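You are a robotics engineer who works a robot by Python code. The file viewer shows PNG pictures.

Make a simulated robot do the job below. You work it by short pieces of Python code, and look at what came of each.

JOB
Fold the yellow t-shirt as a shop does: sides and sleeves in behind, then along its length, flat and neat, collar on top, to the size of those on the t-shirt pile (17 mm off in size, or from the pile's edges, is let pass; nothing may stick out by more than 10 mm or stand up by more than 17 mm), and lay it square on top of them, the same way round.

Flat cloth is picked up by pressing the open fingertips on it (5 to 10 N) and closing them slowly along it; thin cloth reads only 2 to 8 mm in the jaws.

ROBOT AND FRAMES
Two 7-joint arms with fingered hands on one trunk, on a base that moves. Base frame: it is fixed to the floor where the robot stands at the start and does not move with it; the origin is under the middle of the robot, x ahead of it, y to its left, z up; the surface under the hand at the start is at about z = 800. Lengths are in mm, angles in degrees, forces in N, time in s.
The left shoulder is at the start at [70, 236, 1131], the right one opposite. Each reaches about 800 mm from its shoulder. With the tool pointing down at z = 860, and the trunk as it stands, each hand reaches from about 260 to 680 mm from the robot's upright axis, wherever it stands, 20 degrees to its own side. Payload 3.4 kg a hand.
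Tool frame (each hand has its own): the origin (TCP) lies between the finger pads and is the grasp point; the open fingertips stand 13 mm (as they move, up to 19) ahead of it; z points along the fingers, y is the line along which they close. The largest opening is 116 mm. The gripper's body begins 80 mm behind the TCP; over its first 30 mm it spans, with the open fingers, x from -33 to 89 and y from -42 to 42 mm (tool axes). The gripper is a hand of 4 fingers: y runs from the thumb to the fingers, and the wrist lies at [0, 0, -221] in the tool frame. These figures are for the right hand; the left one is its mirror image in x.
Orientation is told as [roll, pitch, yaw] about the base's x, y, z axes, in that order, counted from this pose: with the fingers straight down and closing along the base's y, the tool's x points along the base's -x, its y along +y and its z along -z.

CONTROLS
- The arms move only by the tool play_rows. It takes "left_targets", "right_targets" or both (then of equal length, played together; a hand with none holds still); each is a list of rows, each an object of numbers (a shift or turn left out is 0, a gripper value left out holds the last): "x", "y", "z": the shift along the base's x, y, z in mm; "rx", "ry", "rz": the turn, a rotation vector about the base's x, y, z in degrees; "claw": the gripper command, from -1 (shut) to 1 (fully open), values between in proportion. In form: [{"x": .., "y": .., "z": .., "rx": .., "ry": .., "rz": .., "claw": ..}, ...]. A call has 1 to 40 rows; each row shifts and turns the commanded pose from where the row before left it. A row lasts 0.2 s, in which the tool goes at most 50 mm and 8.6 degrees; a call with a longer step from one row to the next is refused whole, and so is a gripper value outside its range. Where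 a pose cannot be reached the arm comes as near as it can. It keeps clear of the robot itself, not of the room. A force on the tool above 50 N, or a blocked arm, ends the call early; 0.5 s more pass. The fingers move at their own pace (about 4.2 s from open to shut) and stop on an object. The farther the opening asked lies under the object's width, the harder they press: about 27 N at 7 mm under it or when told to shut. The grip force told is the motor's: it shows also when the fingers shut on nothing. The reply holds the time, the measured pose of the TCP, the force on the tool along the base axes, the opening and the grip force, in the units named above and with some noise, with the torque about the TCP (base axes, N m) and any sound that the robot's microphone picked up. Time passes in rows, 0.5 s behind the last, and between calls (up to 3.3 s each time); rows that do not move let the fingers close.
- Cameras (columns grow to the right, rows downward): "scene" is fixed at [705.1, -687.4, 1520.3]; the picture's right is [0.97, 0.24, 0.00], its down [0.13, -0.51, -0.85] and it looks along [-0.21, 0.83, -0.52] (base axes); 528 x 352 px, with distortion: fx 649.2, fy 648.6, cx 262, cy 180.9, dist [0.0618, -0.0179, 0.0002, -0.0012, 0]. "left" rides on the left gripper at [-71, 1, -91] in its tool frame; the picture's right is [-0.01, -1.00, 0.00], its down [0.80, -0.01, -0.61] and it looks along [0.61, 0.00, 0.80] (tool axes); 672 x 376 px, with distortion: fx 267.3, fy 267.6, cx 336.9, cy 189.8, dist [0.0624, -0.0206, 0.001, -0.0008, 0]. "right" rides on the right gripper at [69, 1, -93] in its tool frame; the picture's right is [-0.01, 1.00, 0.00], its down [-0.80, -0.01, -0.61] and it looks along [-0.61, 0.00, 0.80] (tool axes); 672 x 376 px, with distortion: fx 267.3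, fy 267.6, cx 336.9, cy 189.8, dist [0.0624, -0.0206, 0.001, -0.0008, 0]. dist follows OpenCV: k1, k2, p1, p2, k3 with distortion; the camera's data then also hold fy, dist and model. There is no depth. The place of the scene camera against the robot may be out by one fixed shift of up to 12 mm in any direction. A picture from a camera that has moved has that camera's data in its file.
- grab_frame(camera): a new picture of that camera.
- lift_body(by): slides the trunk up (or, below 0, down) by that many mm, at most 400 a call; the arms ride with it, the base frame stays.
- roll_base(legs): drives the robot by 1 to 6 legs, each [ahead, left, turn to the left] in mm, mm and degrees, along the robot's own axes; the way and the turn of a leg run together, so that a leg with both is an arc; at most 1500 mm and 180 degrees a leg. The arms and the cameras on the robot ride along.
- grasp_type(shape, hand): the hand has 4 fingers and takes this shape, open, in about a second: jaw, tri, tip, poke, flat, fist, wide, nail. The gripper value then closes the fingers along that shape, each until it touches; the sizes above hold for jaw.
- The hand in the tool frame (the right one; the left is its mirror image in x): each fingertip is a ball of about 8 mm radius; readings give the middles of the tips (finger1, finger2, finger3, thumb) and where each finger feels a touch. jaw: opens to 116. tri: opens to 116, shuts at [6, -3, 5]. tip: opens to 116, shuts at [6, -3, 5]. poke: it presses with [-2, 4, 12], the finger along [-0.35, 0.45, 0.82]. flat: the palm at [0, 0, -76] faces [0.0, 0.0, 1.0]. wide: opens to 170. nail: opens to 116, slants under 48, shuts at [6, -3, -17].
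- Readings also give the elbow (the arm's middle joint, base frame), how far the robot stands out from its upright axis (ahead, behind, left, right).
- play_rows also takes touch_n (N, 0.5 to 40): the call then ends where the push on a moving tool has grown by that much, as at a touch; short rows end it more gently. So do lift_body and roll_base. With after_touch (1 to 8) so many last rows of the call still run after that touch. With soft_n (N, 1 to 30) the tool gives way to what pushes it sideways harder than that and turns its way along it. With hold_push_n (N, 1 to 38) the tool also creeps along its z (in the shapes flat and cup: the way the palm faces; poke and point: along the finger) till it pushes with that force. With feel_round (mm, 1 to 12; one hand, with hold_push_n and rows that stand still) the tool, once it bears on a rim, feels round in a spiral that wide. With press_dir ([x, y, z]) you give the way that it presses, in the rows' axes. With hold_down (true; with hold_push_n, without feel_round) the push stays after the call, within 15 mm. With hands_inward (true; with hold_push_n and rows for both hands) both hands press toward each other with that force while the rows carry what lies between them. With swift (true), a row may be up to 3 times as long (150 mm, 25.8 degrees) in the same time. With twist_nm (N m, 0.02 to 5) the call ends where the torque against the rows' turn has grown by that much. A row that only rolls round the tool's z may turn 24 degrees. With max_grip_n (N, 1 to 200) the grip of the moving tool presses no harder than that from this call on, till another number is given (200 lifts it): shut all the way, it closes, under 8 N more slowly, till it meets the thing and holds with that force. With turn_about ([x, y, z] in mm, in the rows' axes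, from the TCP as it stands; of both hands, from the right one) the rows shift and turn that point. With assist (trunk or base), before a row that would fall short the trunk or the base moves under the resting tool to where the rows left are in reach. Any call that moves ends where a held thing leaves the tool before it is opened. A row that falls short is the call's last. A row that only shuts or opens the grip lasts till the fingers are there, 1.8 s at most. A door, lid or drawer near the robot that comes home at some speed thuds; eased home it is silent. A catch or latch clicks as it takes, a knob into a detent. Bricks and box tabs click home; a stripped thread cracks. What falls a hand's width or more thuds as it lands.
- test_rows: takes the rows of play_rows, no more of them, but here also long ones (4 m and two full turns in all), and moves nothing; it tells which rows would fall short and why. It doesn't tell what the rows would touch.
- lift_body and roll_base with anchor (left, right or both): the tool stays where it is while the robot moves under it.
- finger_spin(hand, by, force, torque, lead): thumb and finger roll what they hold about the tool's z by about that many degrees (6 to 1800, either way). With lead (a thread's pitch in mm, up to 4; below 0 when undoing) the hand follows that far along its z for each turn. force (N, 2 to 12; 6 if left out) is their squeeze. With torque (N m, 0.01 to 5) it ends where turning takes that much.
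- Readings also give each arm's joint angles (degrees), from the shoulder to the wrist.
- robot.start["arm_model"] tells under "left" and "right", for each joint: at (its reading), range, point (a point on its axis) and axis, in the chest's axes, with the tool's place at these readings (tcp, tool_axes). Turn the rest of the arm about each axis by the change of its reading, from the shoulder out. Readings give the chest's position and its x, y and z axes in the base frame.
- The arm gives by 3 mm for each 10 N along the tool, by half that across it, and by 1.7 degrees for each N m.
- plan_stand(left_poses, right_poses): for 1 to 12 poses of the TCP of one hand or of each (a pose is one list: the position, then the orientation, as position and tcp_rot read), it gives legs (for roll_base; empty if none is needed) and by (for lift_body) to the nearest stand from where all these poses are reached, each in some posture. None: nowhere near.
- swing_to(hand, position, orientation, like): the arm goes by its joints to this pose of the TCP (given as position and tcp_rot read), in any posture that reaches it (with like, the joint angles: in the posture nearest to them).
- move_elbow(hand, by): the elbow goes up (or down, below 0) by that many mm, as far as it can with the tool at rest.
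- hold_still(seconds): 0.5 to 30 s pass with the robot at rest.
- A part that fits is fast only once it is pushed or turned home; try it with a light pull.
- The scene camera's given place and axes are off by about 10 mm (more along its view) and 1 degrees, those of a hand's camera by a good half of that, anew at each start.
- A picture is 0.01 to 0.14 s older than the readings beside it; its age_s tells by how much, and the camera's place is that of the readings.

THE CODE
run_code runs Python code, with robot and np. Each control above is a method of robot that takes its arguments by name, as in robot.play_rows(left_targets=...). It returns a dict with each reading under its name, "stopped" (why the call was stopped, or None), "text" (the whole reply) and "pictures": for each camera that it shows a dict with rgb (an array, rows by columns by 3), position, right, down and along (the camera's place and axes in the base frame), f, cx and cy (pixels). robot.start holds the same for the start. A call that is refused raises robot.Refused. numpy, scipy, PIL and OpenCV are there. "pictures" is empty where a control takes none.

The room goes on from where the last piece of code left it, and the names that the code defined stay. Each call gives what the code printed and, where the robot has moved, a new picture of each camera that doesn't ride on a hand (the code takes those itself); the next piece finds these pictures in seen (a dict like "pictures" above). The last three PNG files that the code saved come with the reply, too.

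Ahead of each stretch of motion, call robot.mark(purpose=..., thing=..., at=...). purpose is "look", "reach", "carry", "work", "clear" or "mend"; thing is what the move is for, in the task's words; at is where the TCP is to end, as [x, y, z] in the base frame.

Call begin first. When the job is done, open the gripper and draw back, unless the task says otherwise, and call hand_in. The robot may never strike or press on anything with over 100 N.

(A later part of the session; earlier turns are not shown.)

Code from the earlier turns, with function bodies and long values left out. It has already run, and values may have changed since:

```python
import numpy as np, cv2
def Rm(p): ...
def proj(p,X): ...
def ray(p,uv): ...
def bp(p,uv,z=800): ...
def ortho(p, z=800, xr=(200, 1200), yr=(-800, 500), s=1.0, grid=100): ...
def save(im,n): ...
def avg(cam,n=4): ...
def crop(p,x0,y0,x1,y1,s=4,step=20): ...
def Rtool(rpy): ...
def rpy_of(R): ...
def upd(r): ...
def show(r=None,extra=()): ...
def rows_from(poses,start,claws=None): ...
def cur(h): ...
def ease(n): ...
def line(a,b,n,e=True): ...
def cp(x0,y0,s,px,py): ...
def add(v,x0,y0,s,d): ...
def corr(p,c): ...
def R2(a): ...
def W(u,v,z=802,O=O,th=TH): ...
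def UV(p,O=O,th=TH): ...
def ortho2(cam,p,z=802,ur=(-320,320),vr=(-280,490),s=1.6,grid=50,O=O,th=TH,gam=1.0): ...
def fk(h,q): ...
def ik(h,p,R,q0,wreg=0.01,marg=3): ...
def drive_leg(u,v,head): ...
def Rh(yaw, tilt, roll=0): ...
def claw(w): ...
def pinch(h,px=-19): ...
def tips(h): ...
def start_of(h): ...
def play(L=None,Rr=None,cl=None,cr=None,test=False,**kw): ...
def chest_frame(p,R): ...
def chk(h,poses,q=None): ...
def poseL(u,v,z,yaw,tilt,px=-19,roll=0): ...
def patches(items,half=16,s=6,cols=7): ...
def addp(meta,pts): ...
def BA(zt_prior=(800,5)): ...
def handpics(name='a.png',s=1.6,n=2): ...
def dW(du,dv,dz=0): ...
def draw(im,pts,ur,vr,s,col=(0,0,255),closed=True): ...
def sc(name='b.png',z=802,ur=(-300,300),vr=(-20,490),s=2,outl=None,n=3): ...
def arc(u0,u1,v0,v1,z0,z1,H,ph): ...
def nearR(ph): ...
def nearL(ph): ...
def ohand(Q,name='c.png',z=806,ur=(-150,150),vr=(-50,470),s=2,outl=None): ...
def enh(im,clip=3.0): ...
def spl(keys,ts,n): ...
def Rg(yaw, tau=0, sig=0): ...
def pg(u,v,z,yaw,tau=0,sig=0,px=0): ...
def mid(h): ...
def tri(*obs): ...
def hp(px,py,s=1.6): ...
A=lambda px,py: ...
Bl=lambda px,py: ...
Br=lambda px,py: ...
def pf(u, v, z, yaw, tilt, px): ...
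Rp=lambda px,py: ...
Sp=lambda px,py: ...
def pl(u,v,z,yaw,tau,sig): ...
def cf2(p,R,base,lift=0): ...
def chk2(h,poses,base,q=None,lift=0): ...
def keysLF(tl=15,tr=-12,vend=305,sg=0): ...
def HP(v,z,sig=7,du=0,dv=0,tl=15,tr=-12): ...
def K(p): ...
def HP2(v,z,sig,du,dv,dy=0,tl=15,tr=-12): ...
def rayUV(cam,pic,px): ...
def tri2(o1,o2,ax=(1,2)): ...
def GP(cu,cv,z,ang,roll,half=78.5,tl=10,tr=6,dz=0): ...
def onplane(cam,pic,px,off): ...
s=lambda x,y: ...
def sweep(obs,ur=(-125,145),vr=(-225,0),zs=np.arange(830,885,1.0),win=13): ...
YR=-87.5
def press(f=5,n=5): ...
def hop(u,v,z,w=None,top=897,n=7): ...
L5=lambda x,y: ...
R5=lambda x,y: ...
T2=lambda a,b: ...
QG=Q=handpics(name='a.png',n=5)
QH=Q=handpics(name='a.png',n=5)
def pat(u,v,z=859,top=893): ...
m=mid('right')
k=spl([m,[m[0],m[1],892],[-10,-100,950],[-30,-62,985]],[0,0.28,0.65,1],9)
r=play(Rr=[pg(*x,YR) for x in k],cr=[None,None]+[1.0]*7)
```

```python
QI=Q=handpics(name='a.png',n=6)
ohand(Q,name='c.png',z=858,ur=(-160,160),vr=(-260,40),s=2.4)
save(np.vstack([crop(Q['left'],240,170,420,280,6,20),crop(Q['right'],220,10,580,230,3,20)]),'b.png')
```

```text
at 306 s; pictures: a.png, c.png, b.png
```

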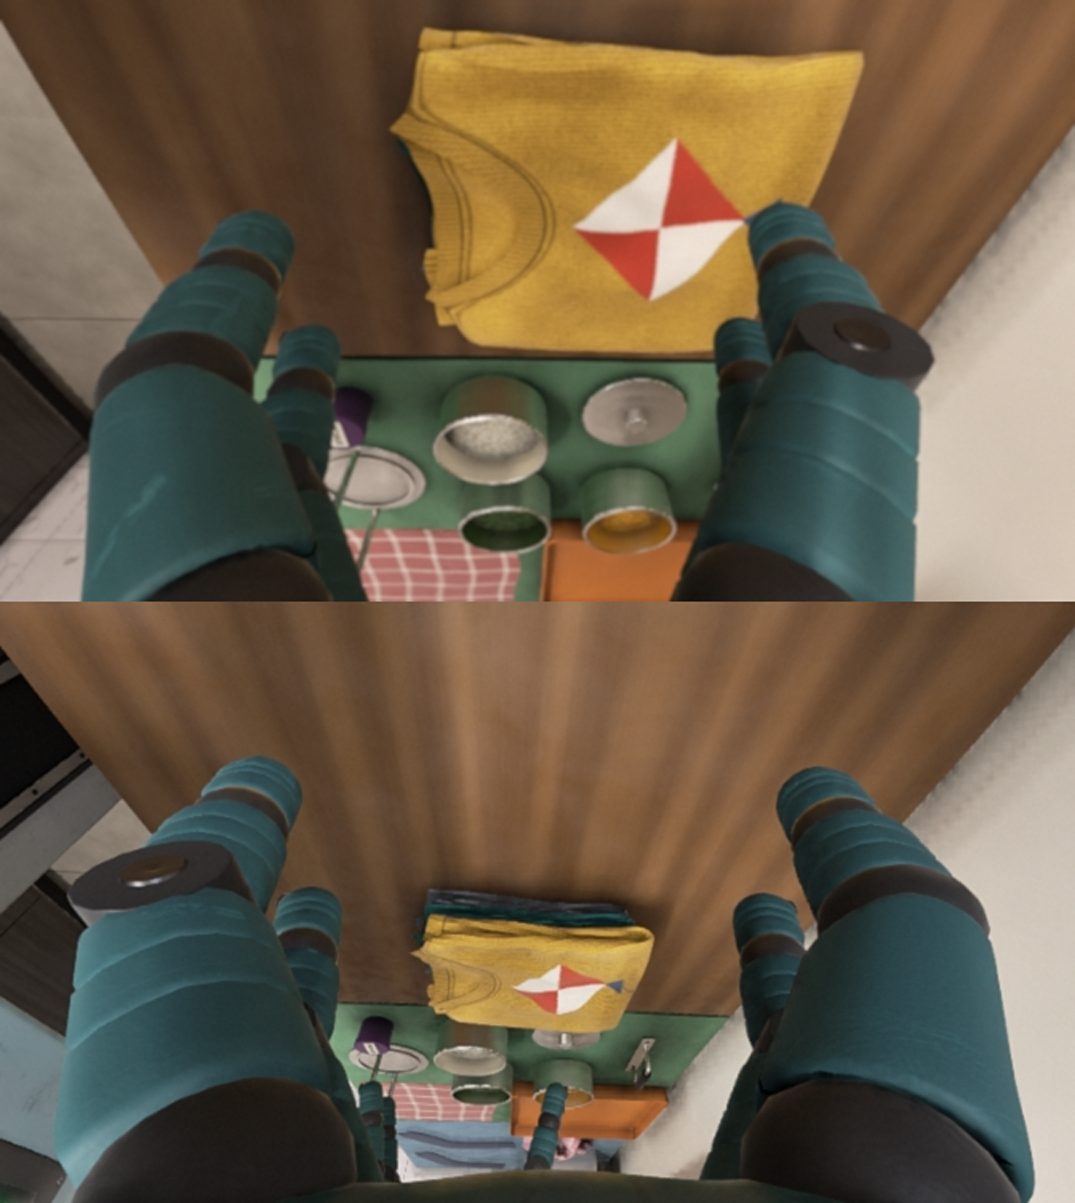

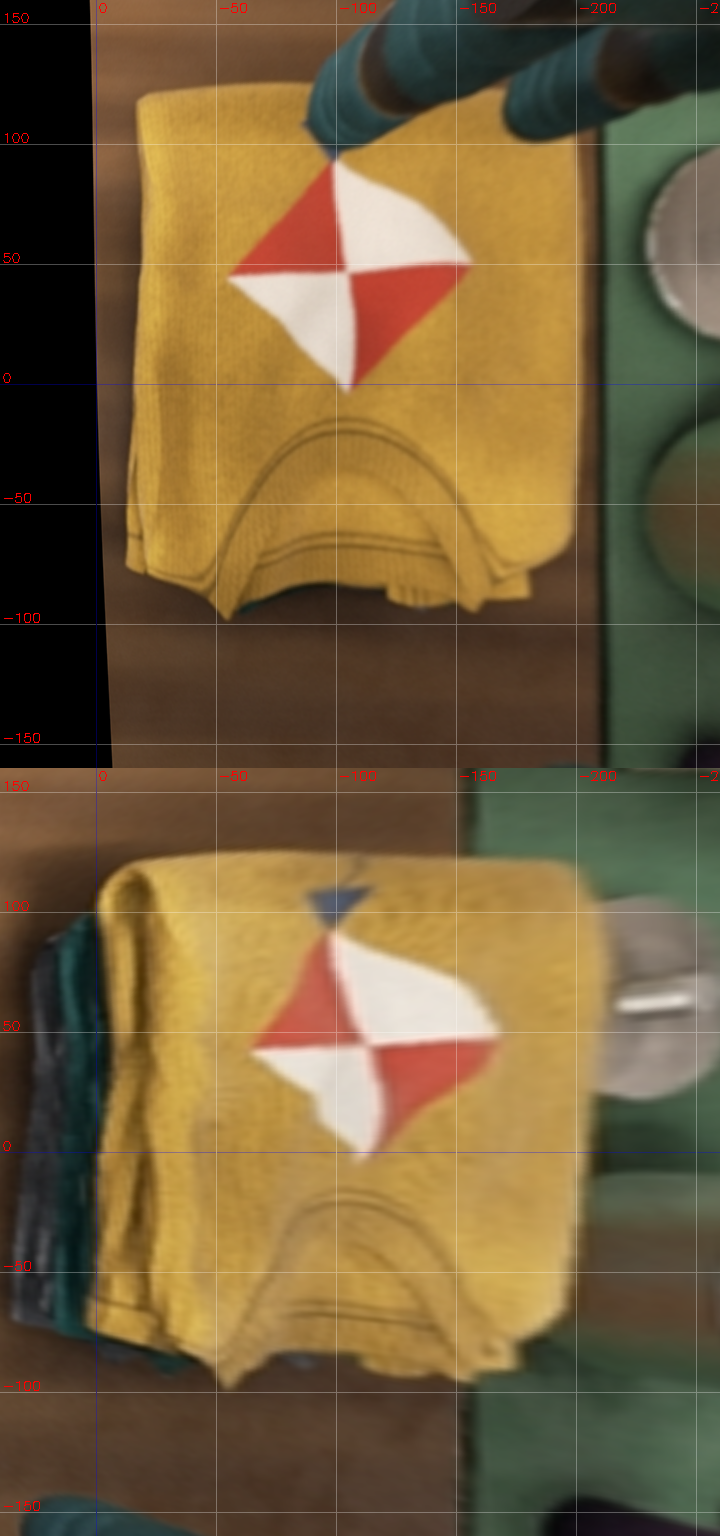

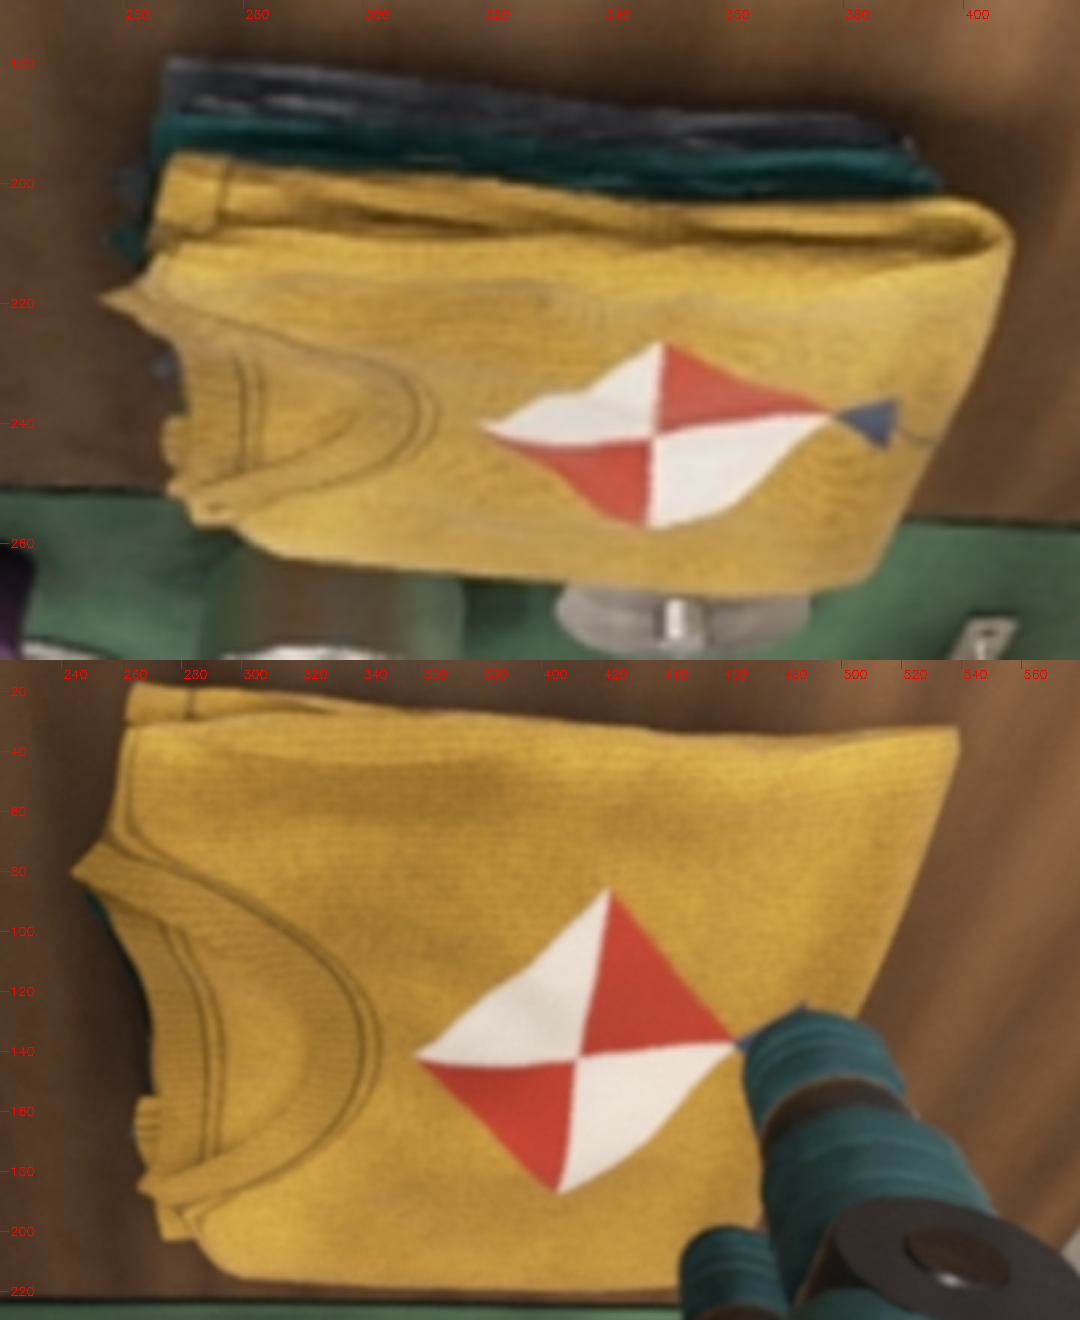

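```python
L6=lambda x,y:cp(240,170,6,x,y); R3=lambda x,y:cp(220,10,3,x,y-660)
F=dict(hemL=((135,684),(175,154)),shoulderL=((127,729),(167,243)),tipL=((70,873),(98,299)),tipR=((138,1187),(167,489)),hemR=((163,1238),(197,524)),flapR=((139,1099),(168,418)),
 logoN=((413,1055),(481,428)),logoL=((610,887),(665,341)),logoC=((579,1057),(654,438)),logoF=((736,1044),(834,415)),logoR=((559,1194),(648,527)),foldL=((959,745),(1014,245)),shoulderR=((232,1275),(275,552)),collarF=((381,1050),(438,410)))
PT={}
for k,(a,b) in F.items():
    PT[k],e=tri(('right',Q['right'],R3(*a)),('left',Q['left'],L6(*b))); print(k,PT[k],e)
# overlay of the pile's outline as measured before
im=ortho2('right',Q['right'],857,(-140,160),(-240,10),3.5)
pile=[(108,-20),(116,-45),(120,-105),(118,-165),(112,-193),(10,-203),(-60,-207),(-76,-204),(-90,-180),(-102,-166),(-94,-118),(-103,-68),(-84,-23),(0,-22)]
pp=np.array([[(10-v)*3.5,(160-u)*3.5] for u,v in pile],np.int32); cv2.polylines(im,[pp],True,(0,255,255),1); save(im,'c.png')
```

```text
hemL [-78.0, -14.0, 843.8] [0.6, 0.6]
shoulderL [-76.8, -20.6, 864.9] [0.4, 0.4]
tipL [-98.7, -54.5, 858.1] [0.3, 0.3]
tipR [-96.4, -159.6, 854.2] [0.7, 0.7]
hemR [-90.6, -183.4, 853.4] [0.7, 0.7]
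flapR [-92.9, -127.5, 848.8] [0.6, 0.6]
logoN [-4.1, -101.8, 863.4] [0.6, 0.6]
logoL [41.9, -51.6, 866.2] [0.1, 0.1]
logoC [43.8, -99.8, 865.9] [0.4, 0.4]
logoF [93.5, -99.2, 857.0] [0.3, 0.3]
logoR [46.7, -149.5, 867.1] [0.7, 0.7]
foldL [122.8, -20.8, 854.9] [0.3, 0.3]
shoulderR [-67.3, -201.0, 853.5] [1.5, 1.5]
collarF [-14.8, -102.8, 858.0] [0.8, 0.8]
at 306 s; pictures: c.png
```

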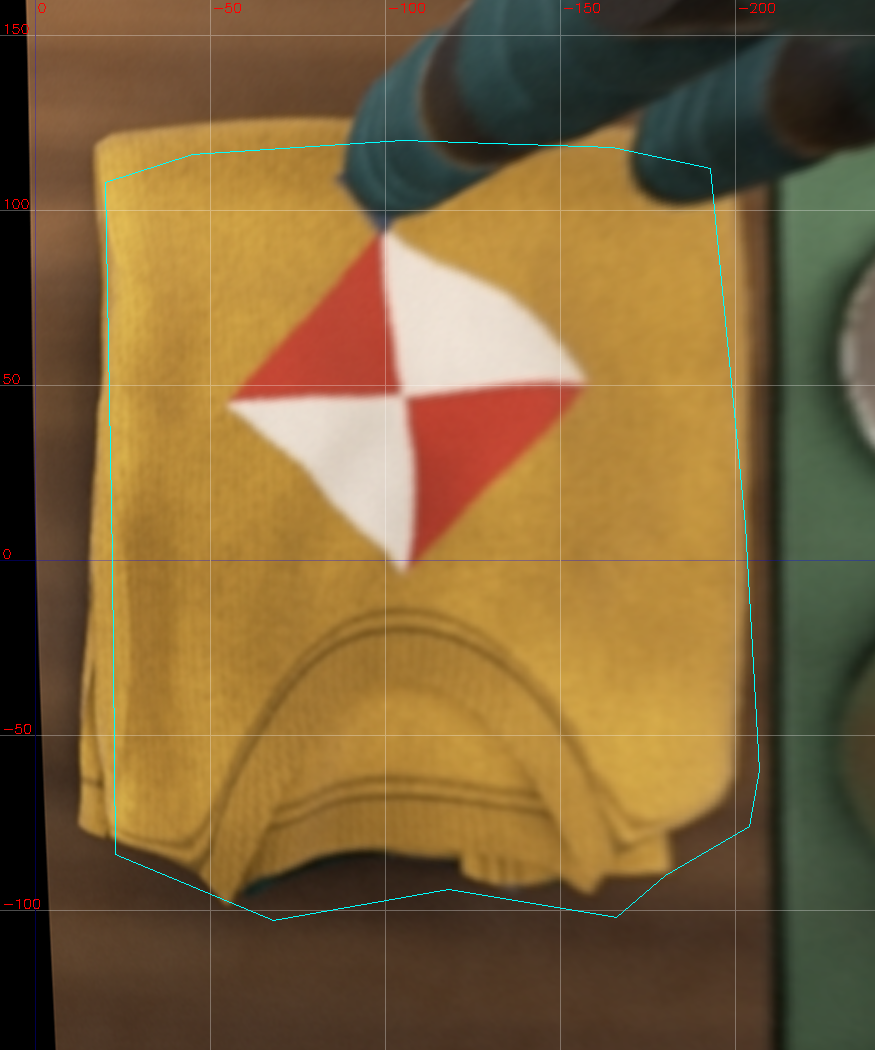

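```python
robot.mark(purpose='clear',thing='folded yellow t-shirt on the pile',at=W(-95,-20,1040).tolist())
Rr=line(start_of('right'),pg(-95,-20,1035,YR),6)
t=play(Rr=Rr,test=True)
if t.startswith('every'):
    r=play(Rr=Rr); show()
    QJ=Q=handpics(name='a.png',n=6)
    Z,C,uu,vv=sweep([('right',QI['right']),('right',QJ['right'])],win=17)
    print('    ',' '.join('%4d'%v for v in range(-30,-196,-15)))
    for i in range(30,236,15): print('%4d'%uu[i,0],' '.join('%4d'%(Z[i,j]-837) if C[i,j]>0.5 else '   .' for j in range(30,196,15)))
    save(crop(Q['left'],240,170,420,280,6,20),'b.png')
```

```text
every row is in reach
right fingertips at the last pose, as now bent (base frame): [[616.0, -48.0, 1034.0], [623.0, -86.0, 1034.0], [493.0, -109.0, 1033.0], [486.0, -72.0, 1034.0]]
t 307.5 stopped None base [273.7, -36.4, 3.1] chest [272.6, -34.7, 1133.1]
  left [627.1, 158.8, 1005.2] [0.6, 12.0, 100.3] F [0.1, 0.8, 0.4] w 115.9 g 0.0 q [94.1, 65.7, -76.0, 128.4, 106.7, -91.5, -107.9]
  right [554.5, -79.1, 1038.7] [0.3, -0.1, -79.6] F [0.2, 0.0, -0.4] w 115.1 g 0.0 q [132.3, 33.0, -99.3, 129.0, 126.4, -80.3, 82.5]
      -30  -45  -60  -75  -90 -105 -120 -135 -150 -165 -180 -195
 115   17   19   20   22    .    .    .    .    .    .    .    .
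 100   20   39   10   41    .    .    .    .    .    .    .    .
  85   23   24    .   -5    .    .    .   -7   35    4    .    .
  70    8   23   12    3    .    7    4    2   24   14    .    .
  55   26   24   24   25   24   22   30   29   27   20   43   33
  40   29   26   27   28   26   25   28   29   26   29   34   18
  25    9   26   26   27   25   23   27   29   23   47   47   17
  10   27   26   27   24   24   24   26   23   27   47   35   31
  -5   28   26   28   26   23   21   22   24   24   20   47   31
 -20   28   25   28   24   20   19   19   19   16   47   34   28
 -35   27   25   29   24   18   11   11   17   17   47   32   27
 -50   29   26   29   19   17    9   10   16   15   15   31   28
 -65   32   27   24   19   12    9    9   12   15   15   19   17
 -80   29   25   22   18   12   10   12   13   14   16   17   21
at 307 s; pictures: scene, a.png, b.png
```

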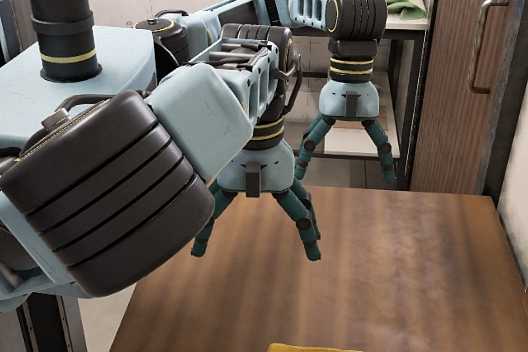

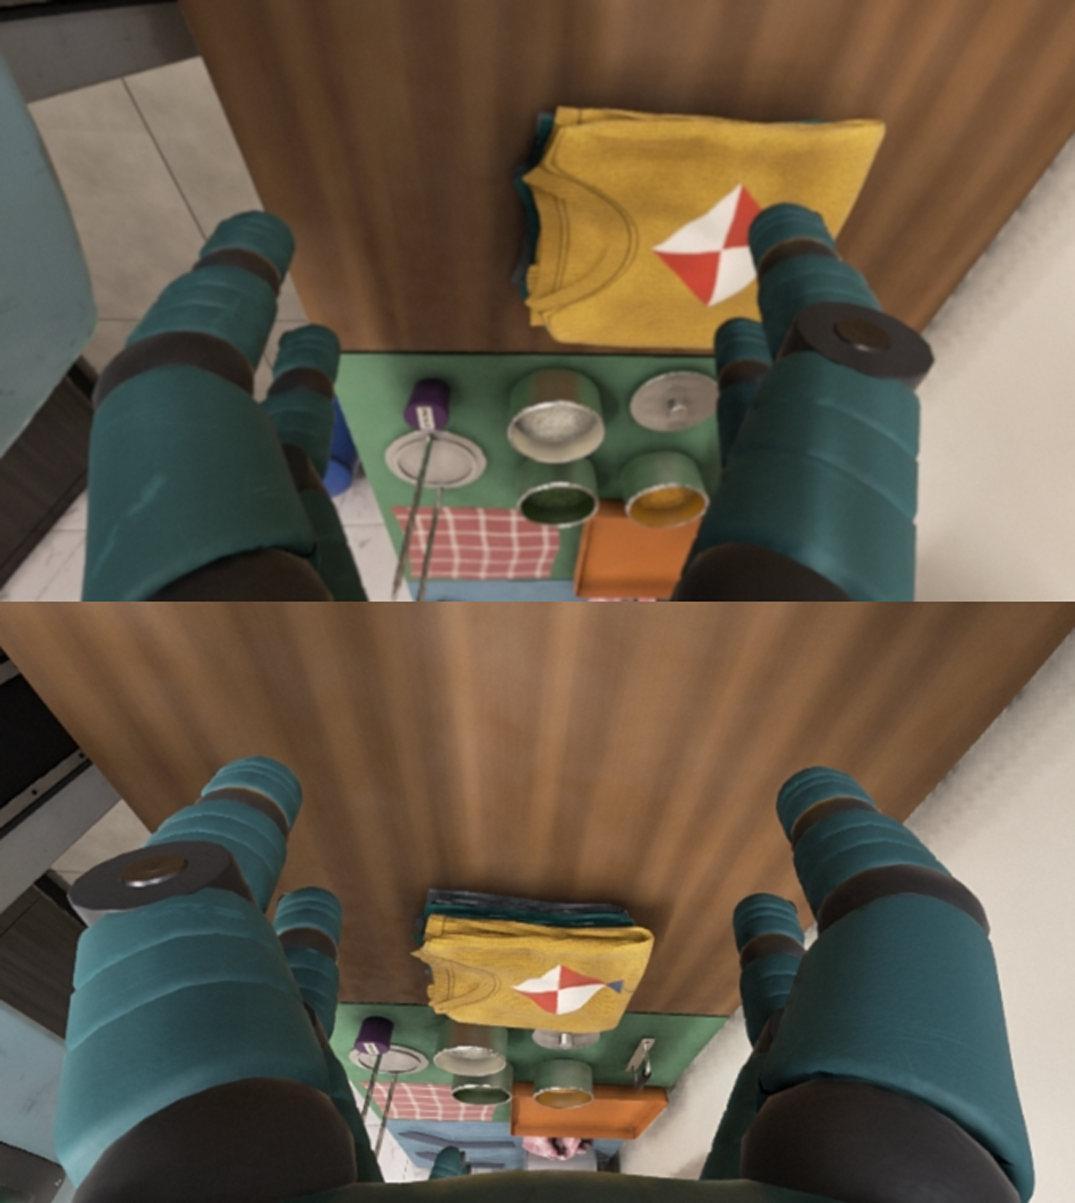

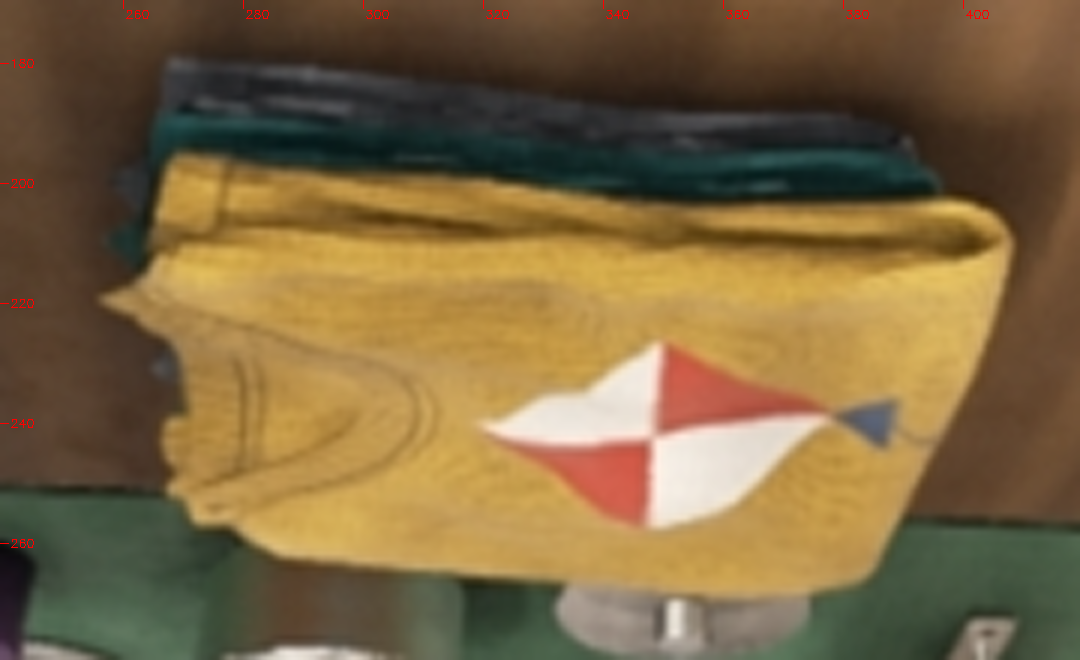

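Request:
hand_in()

```text
Handed in.
```

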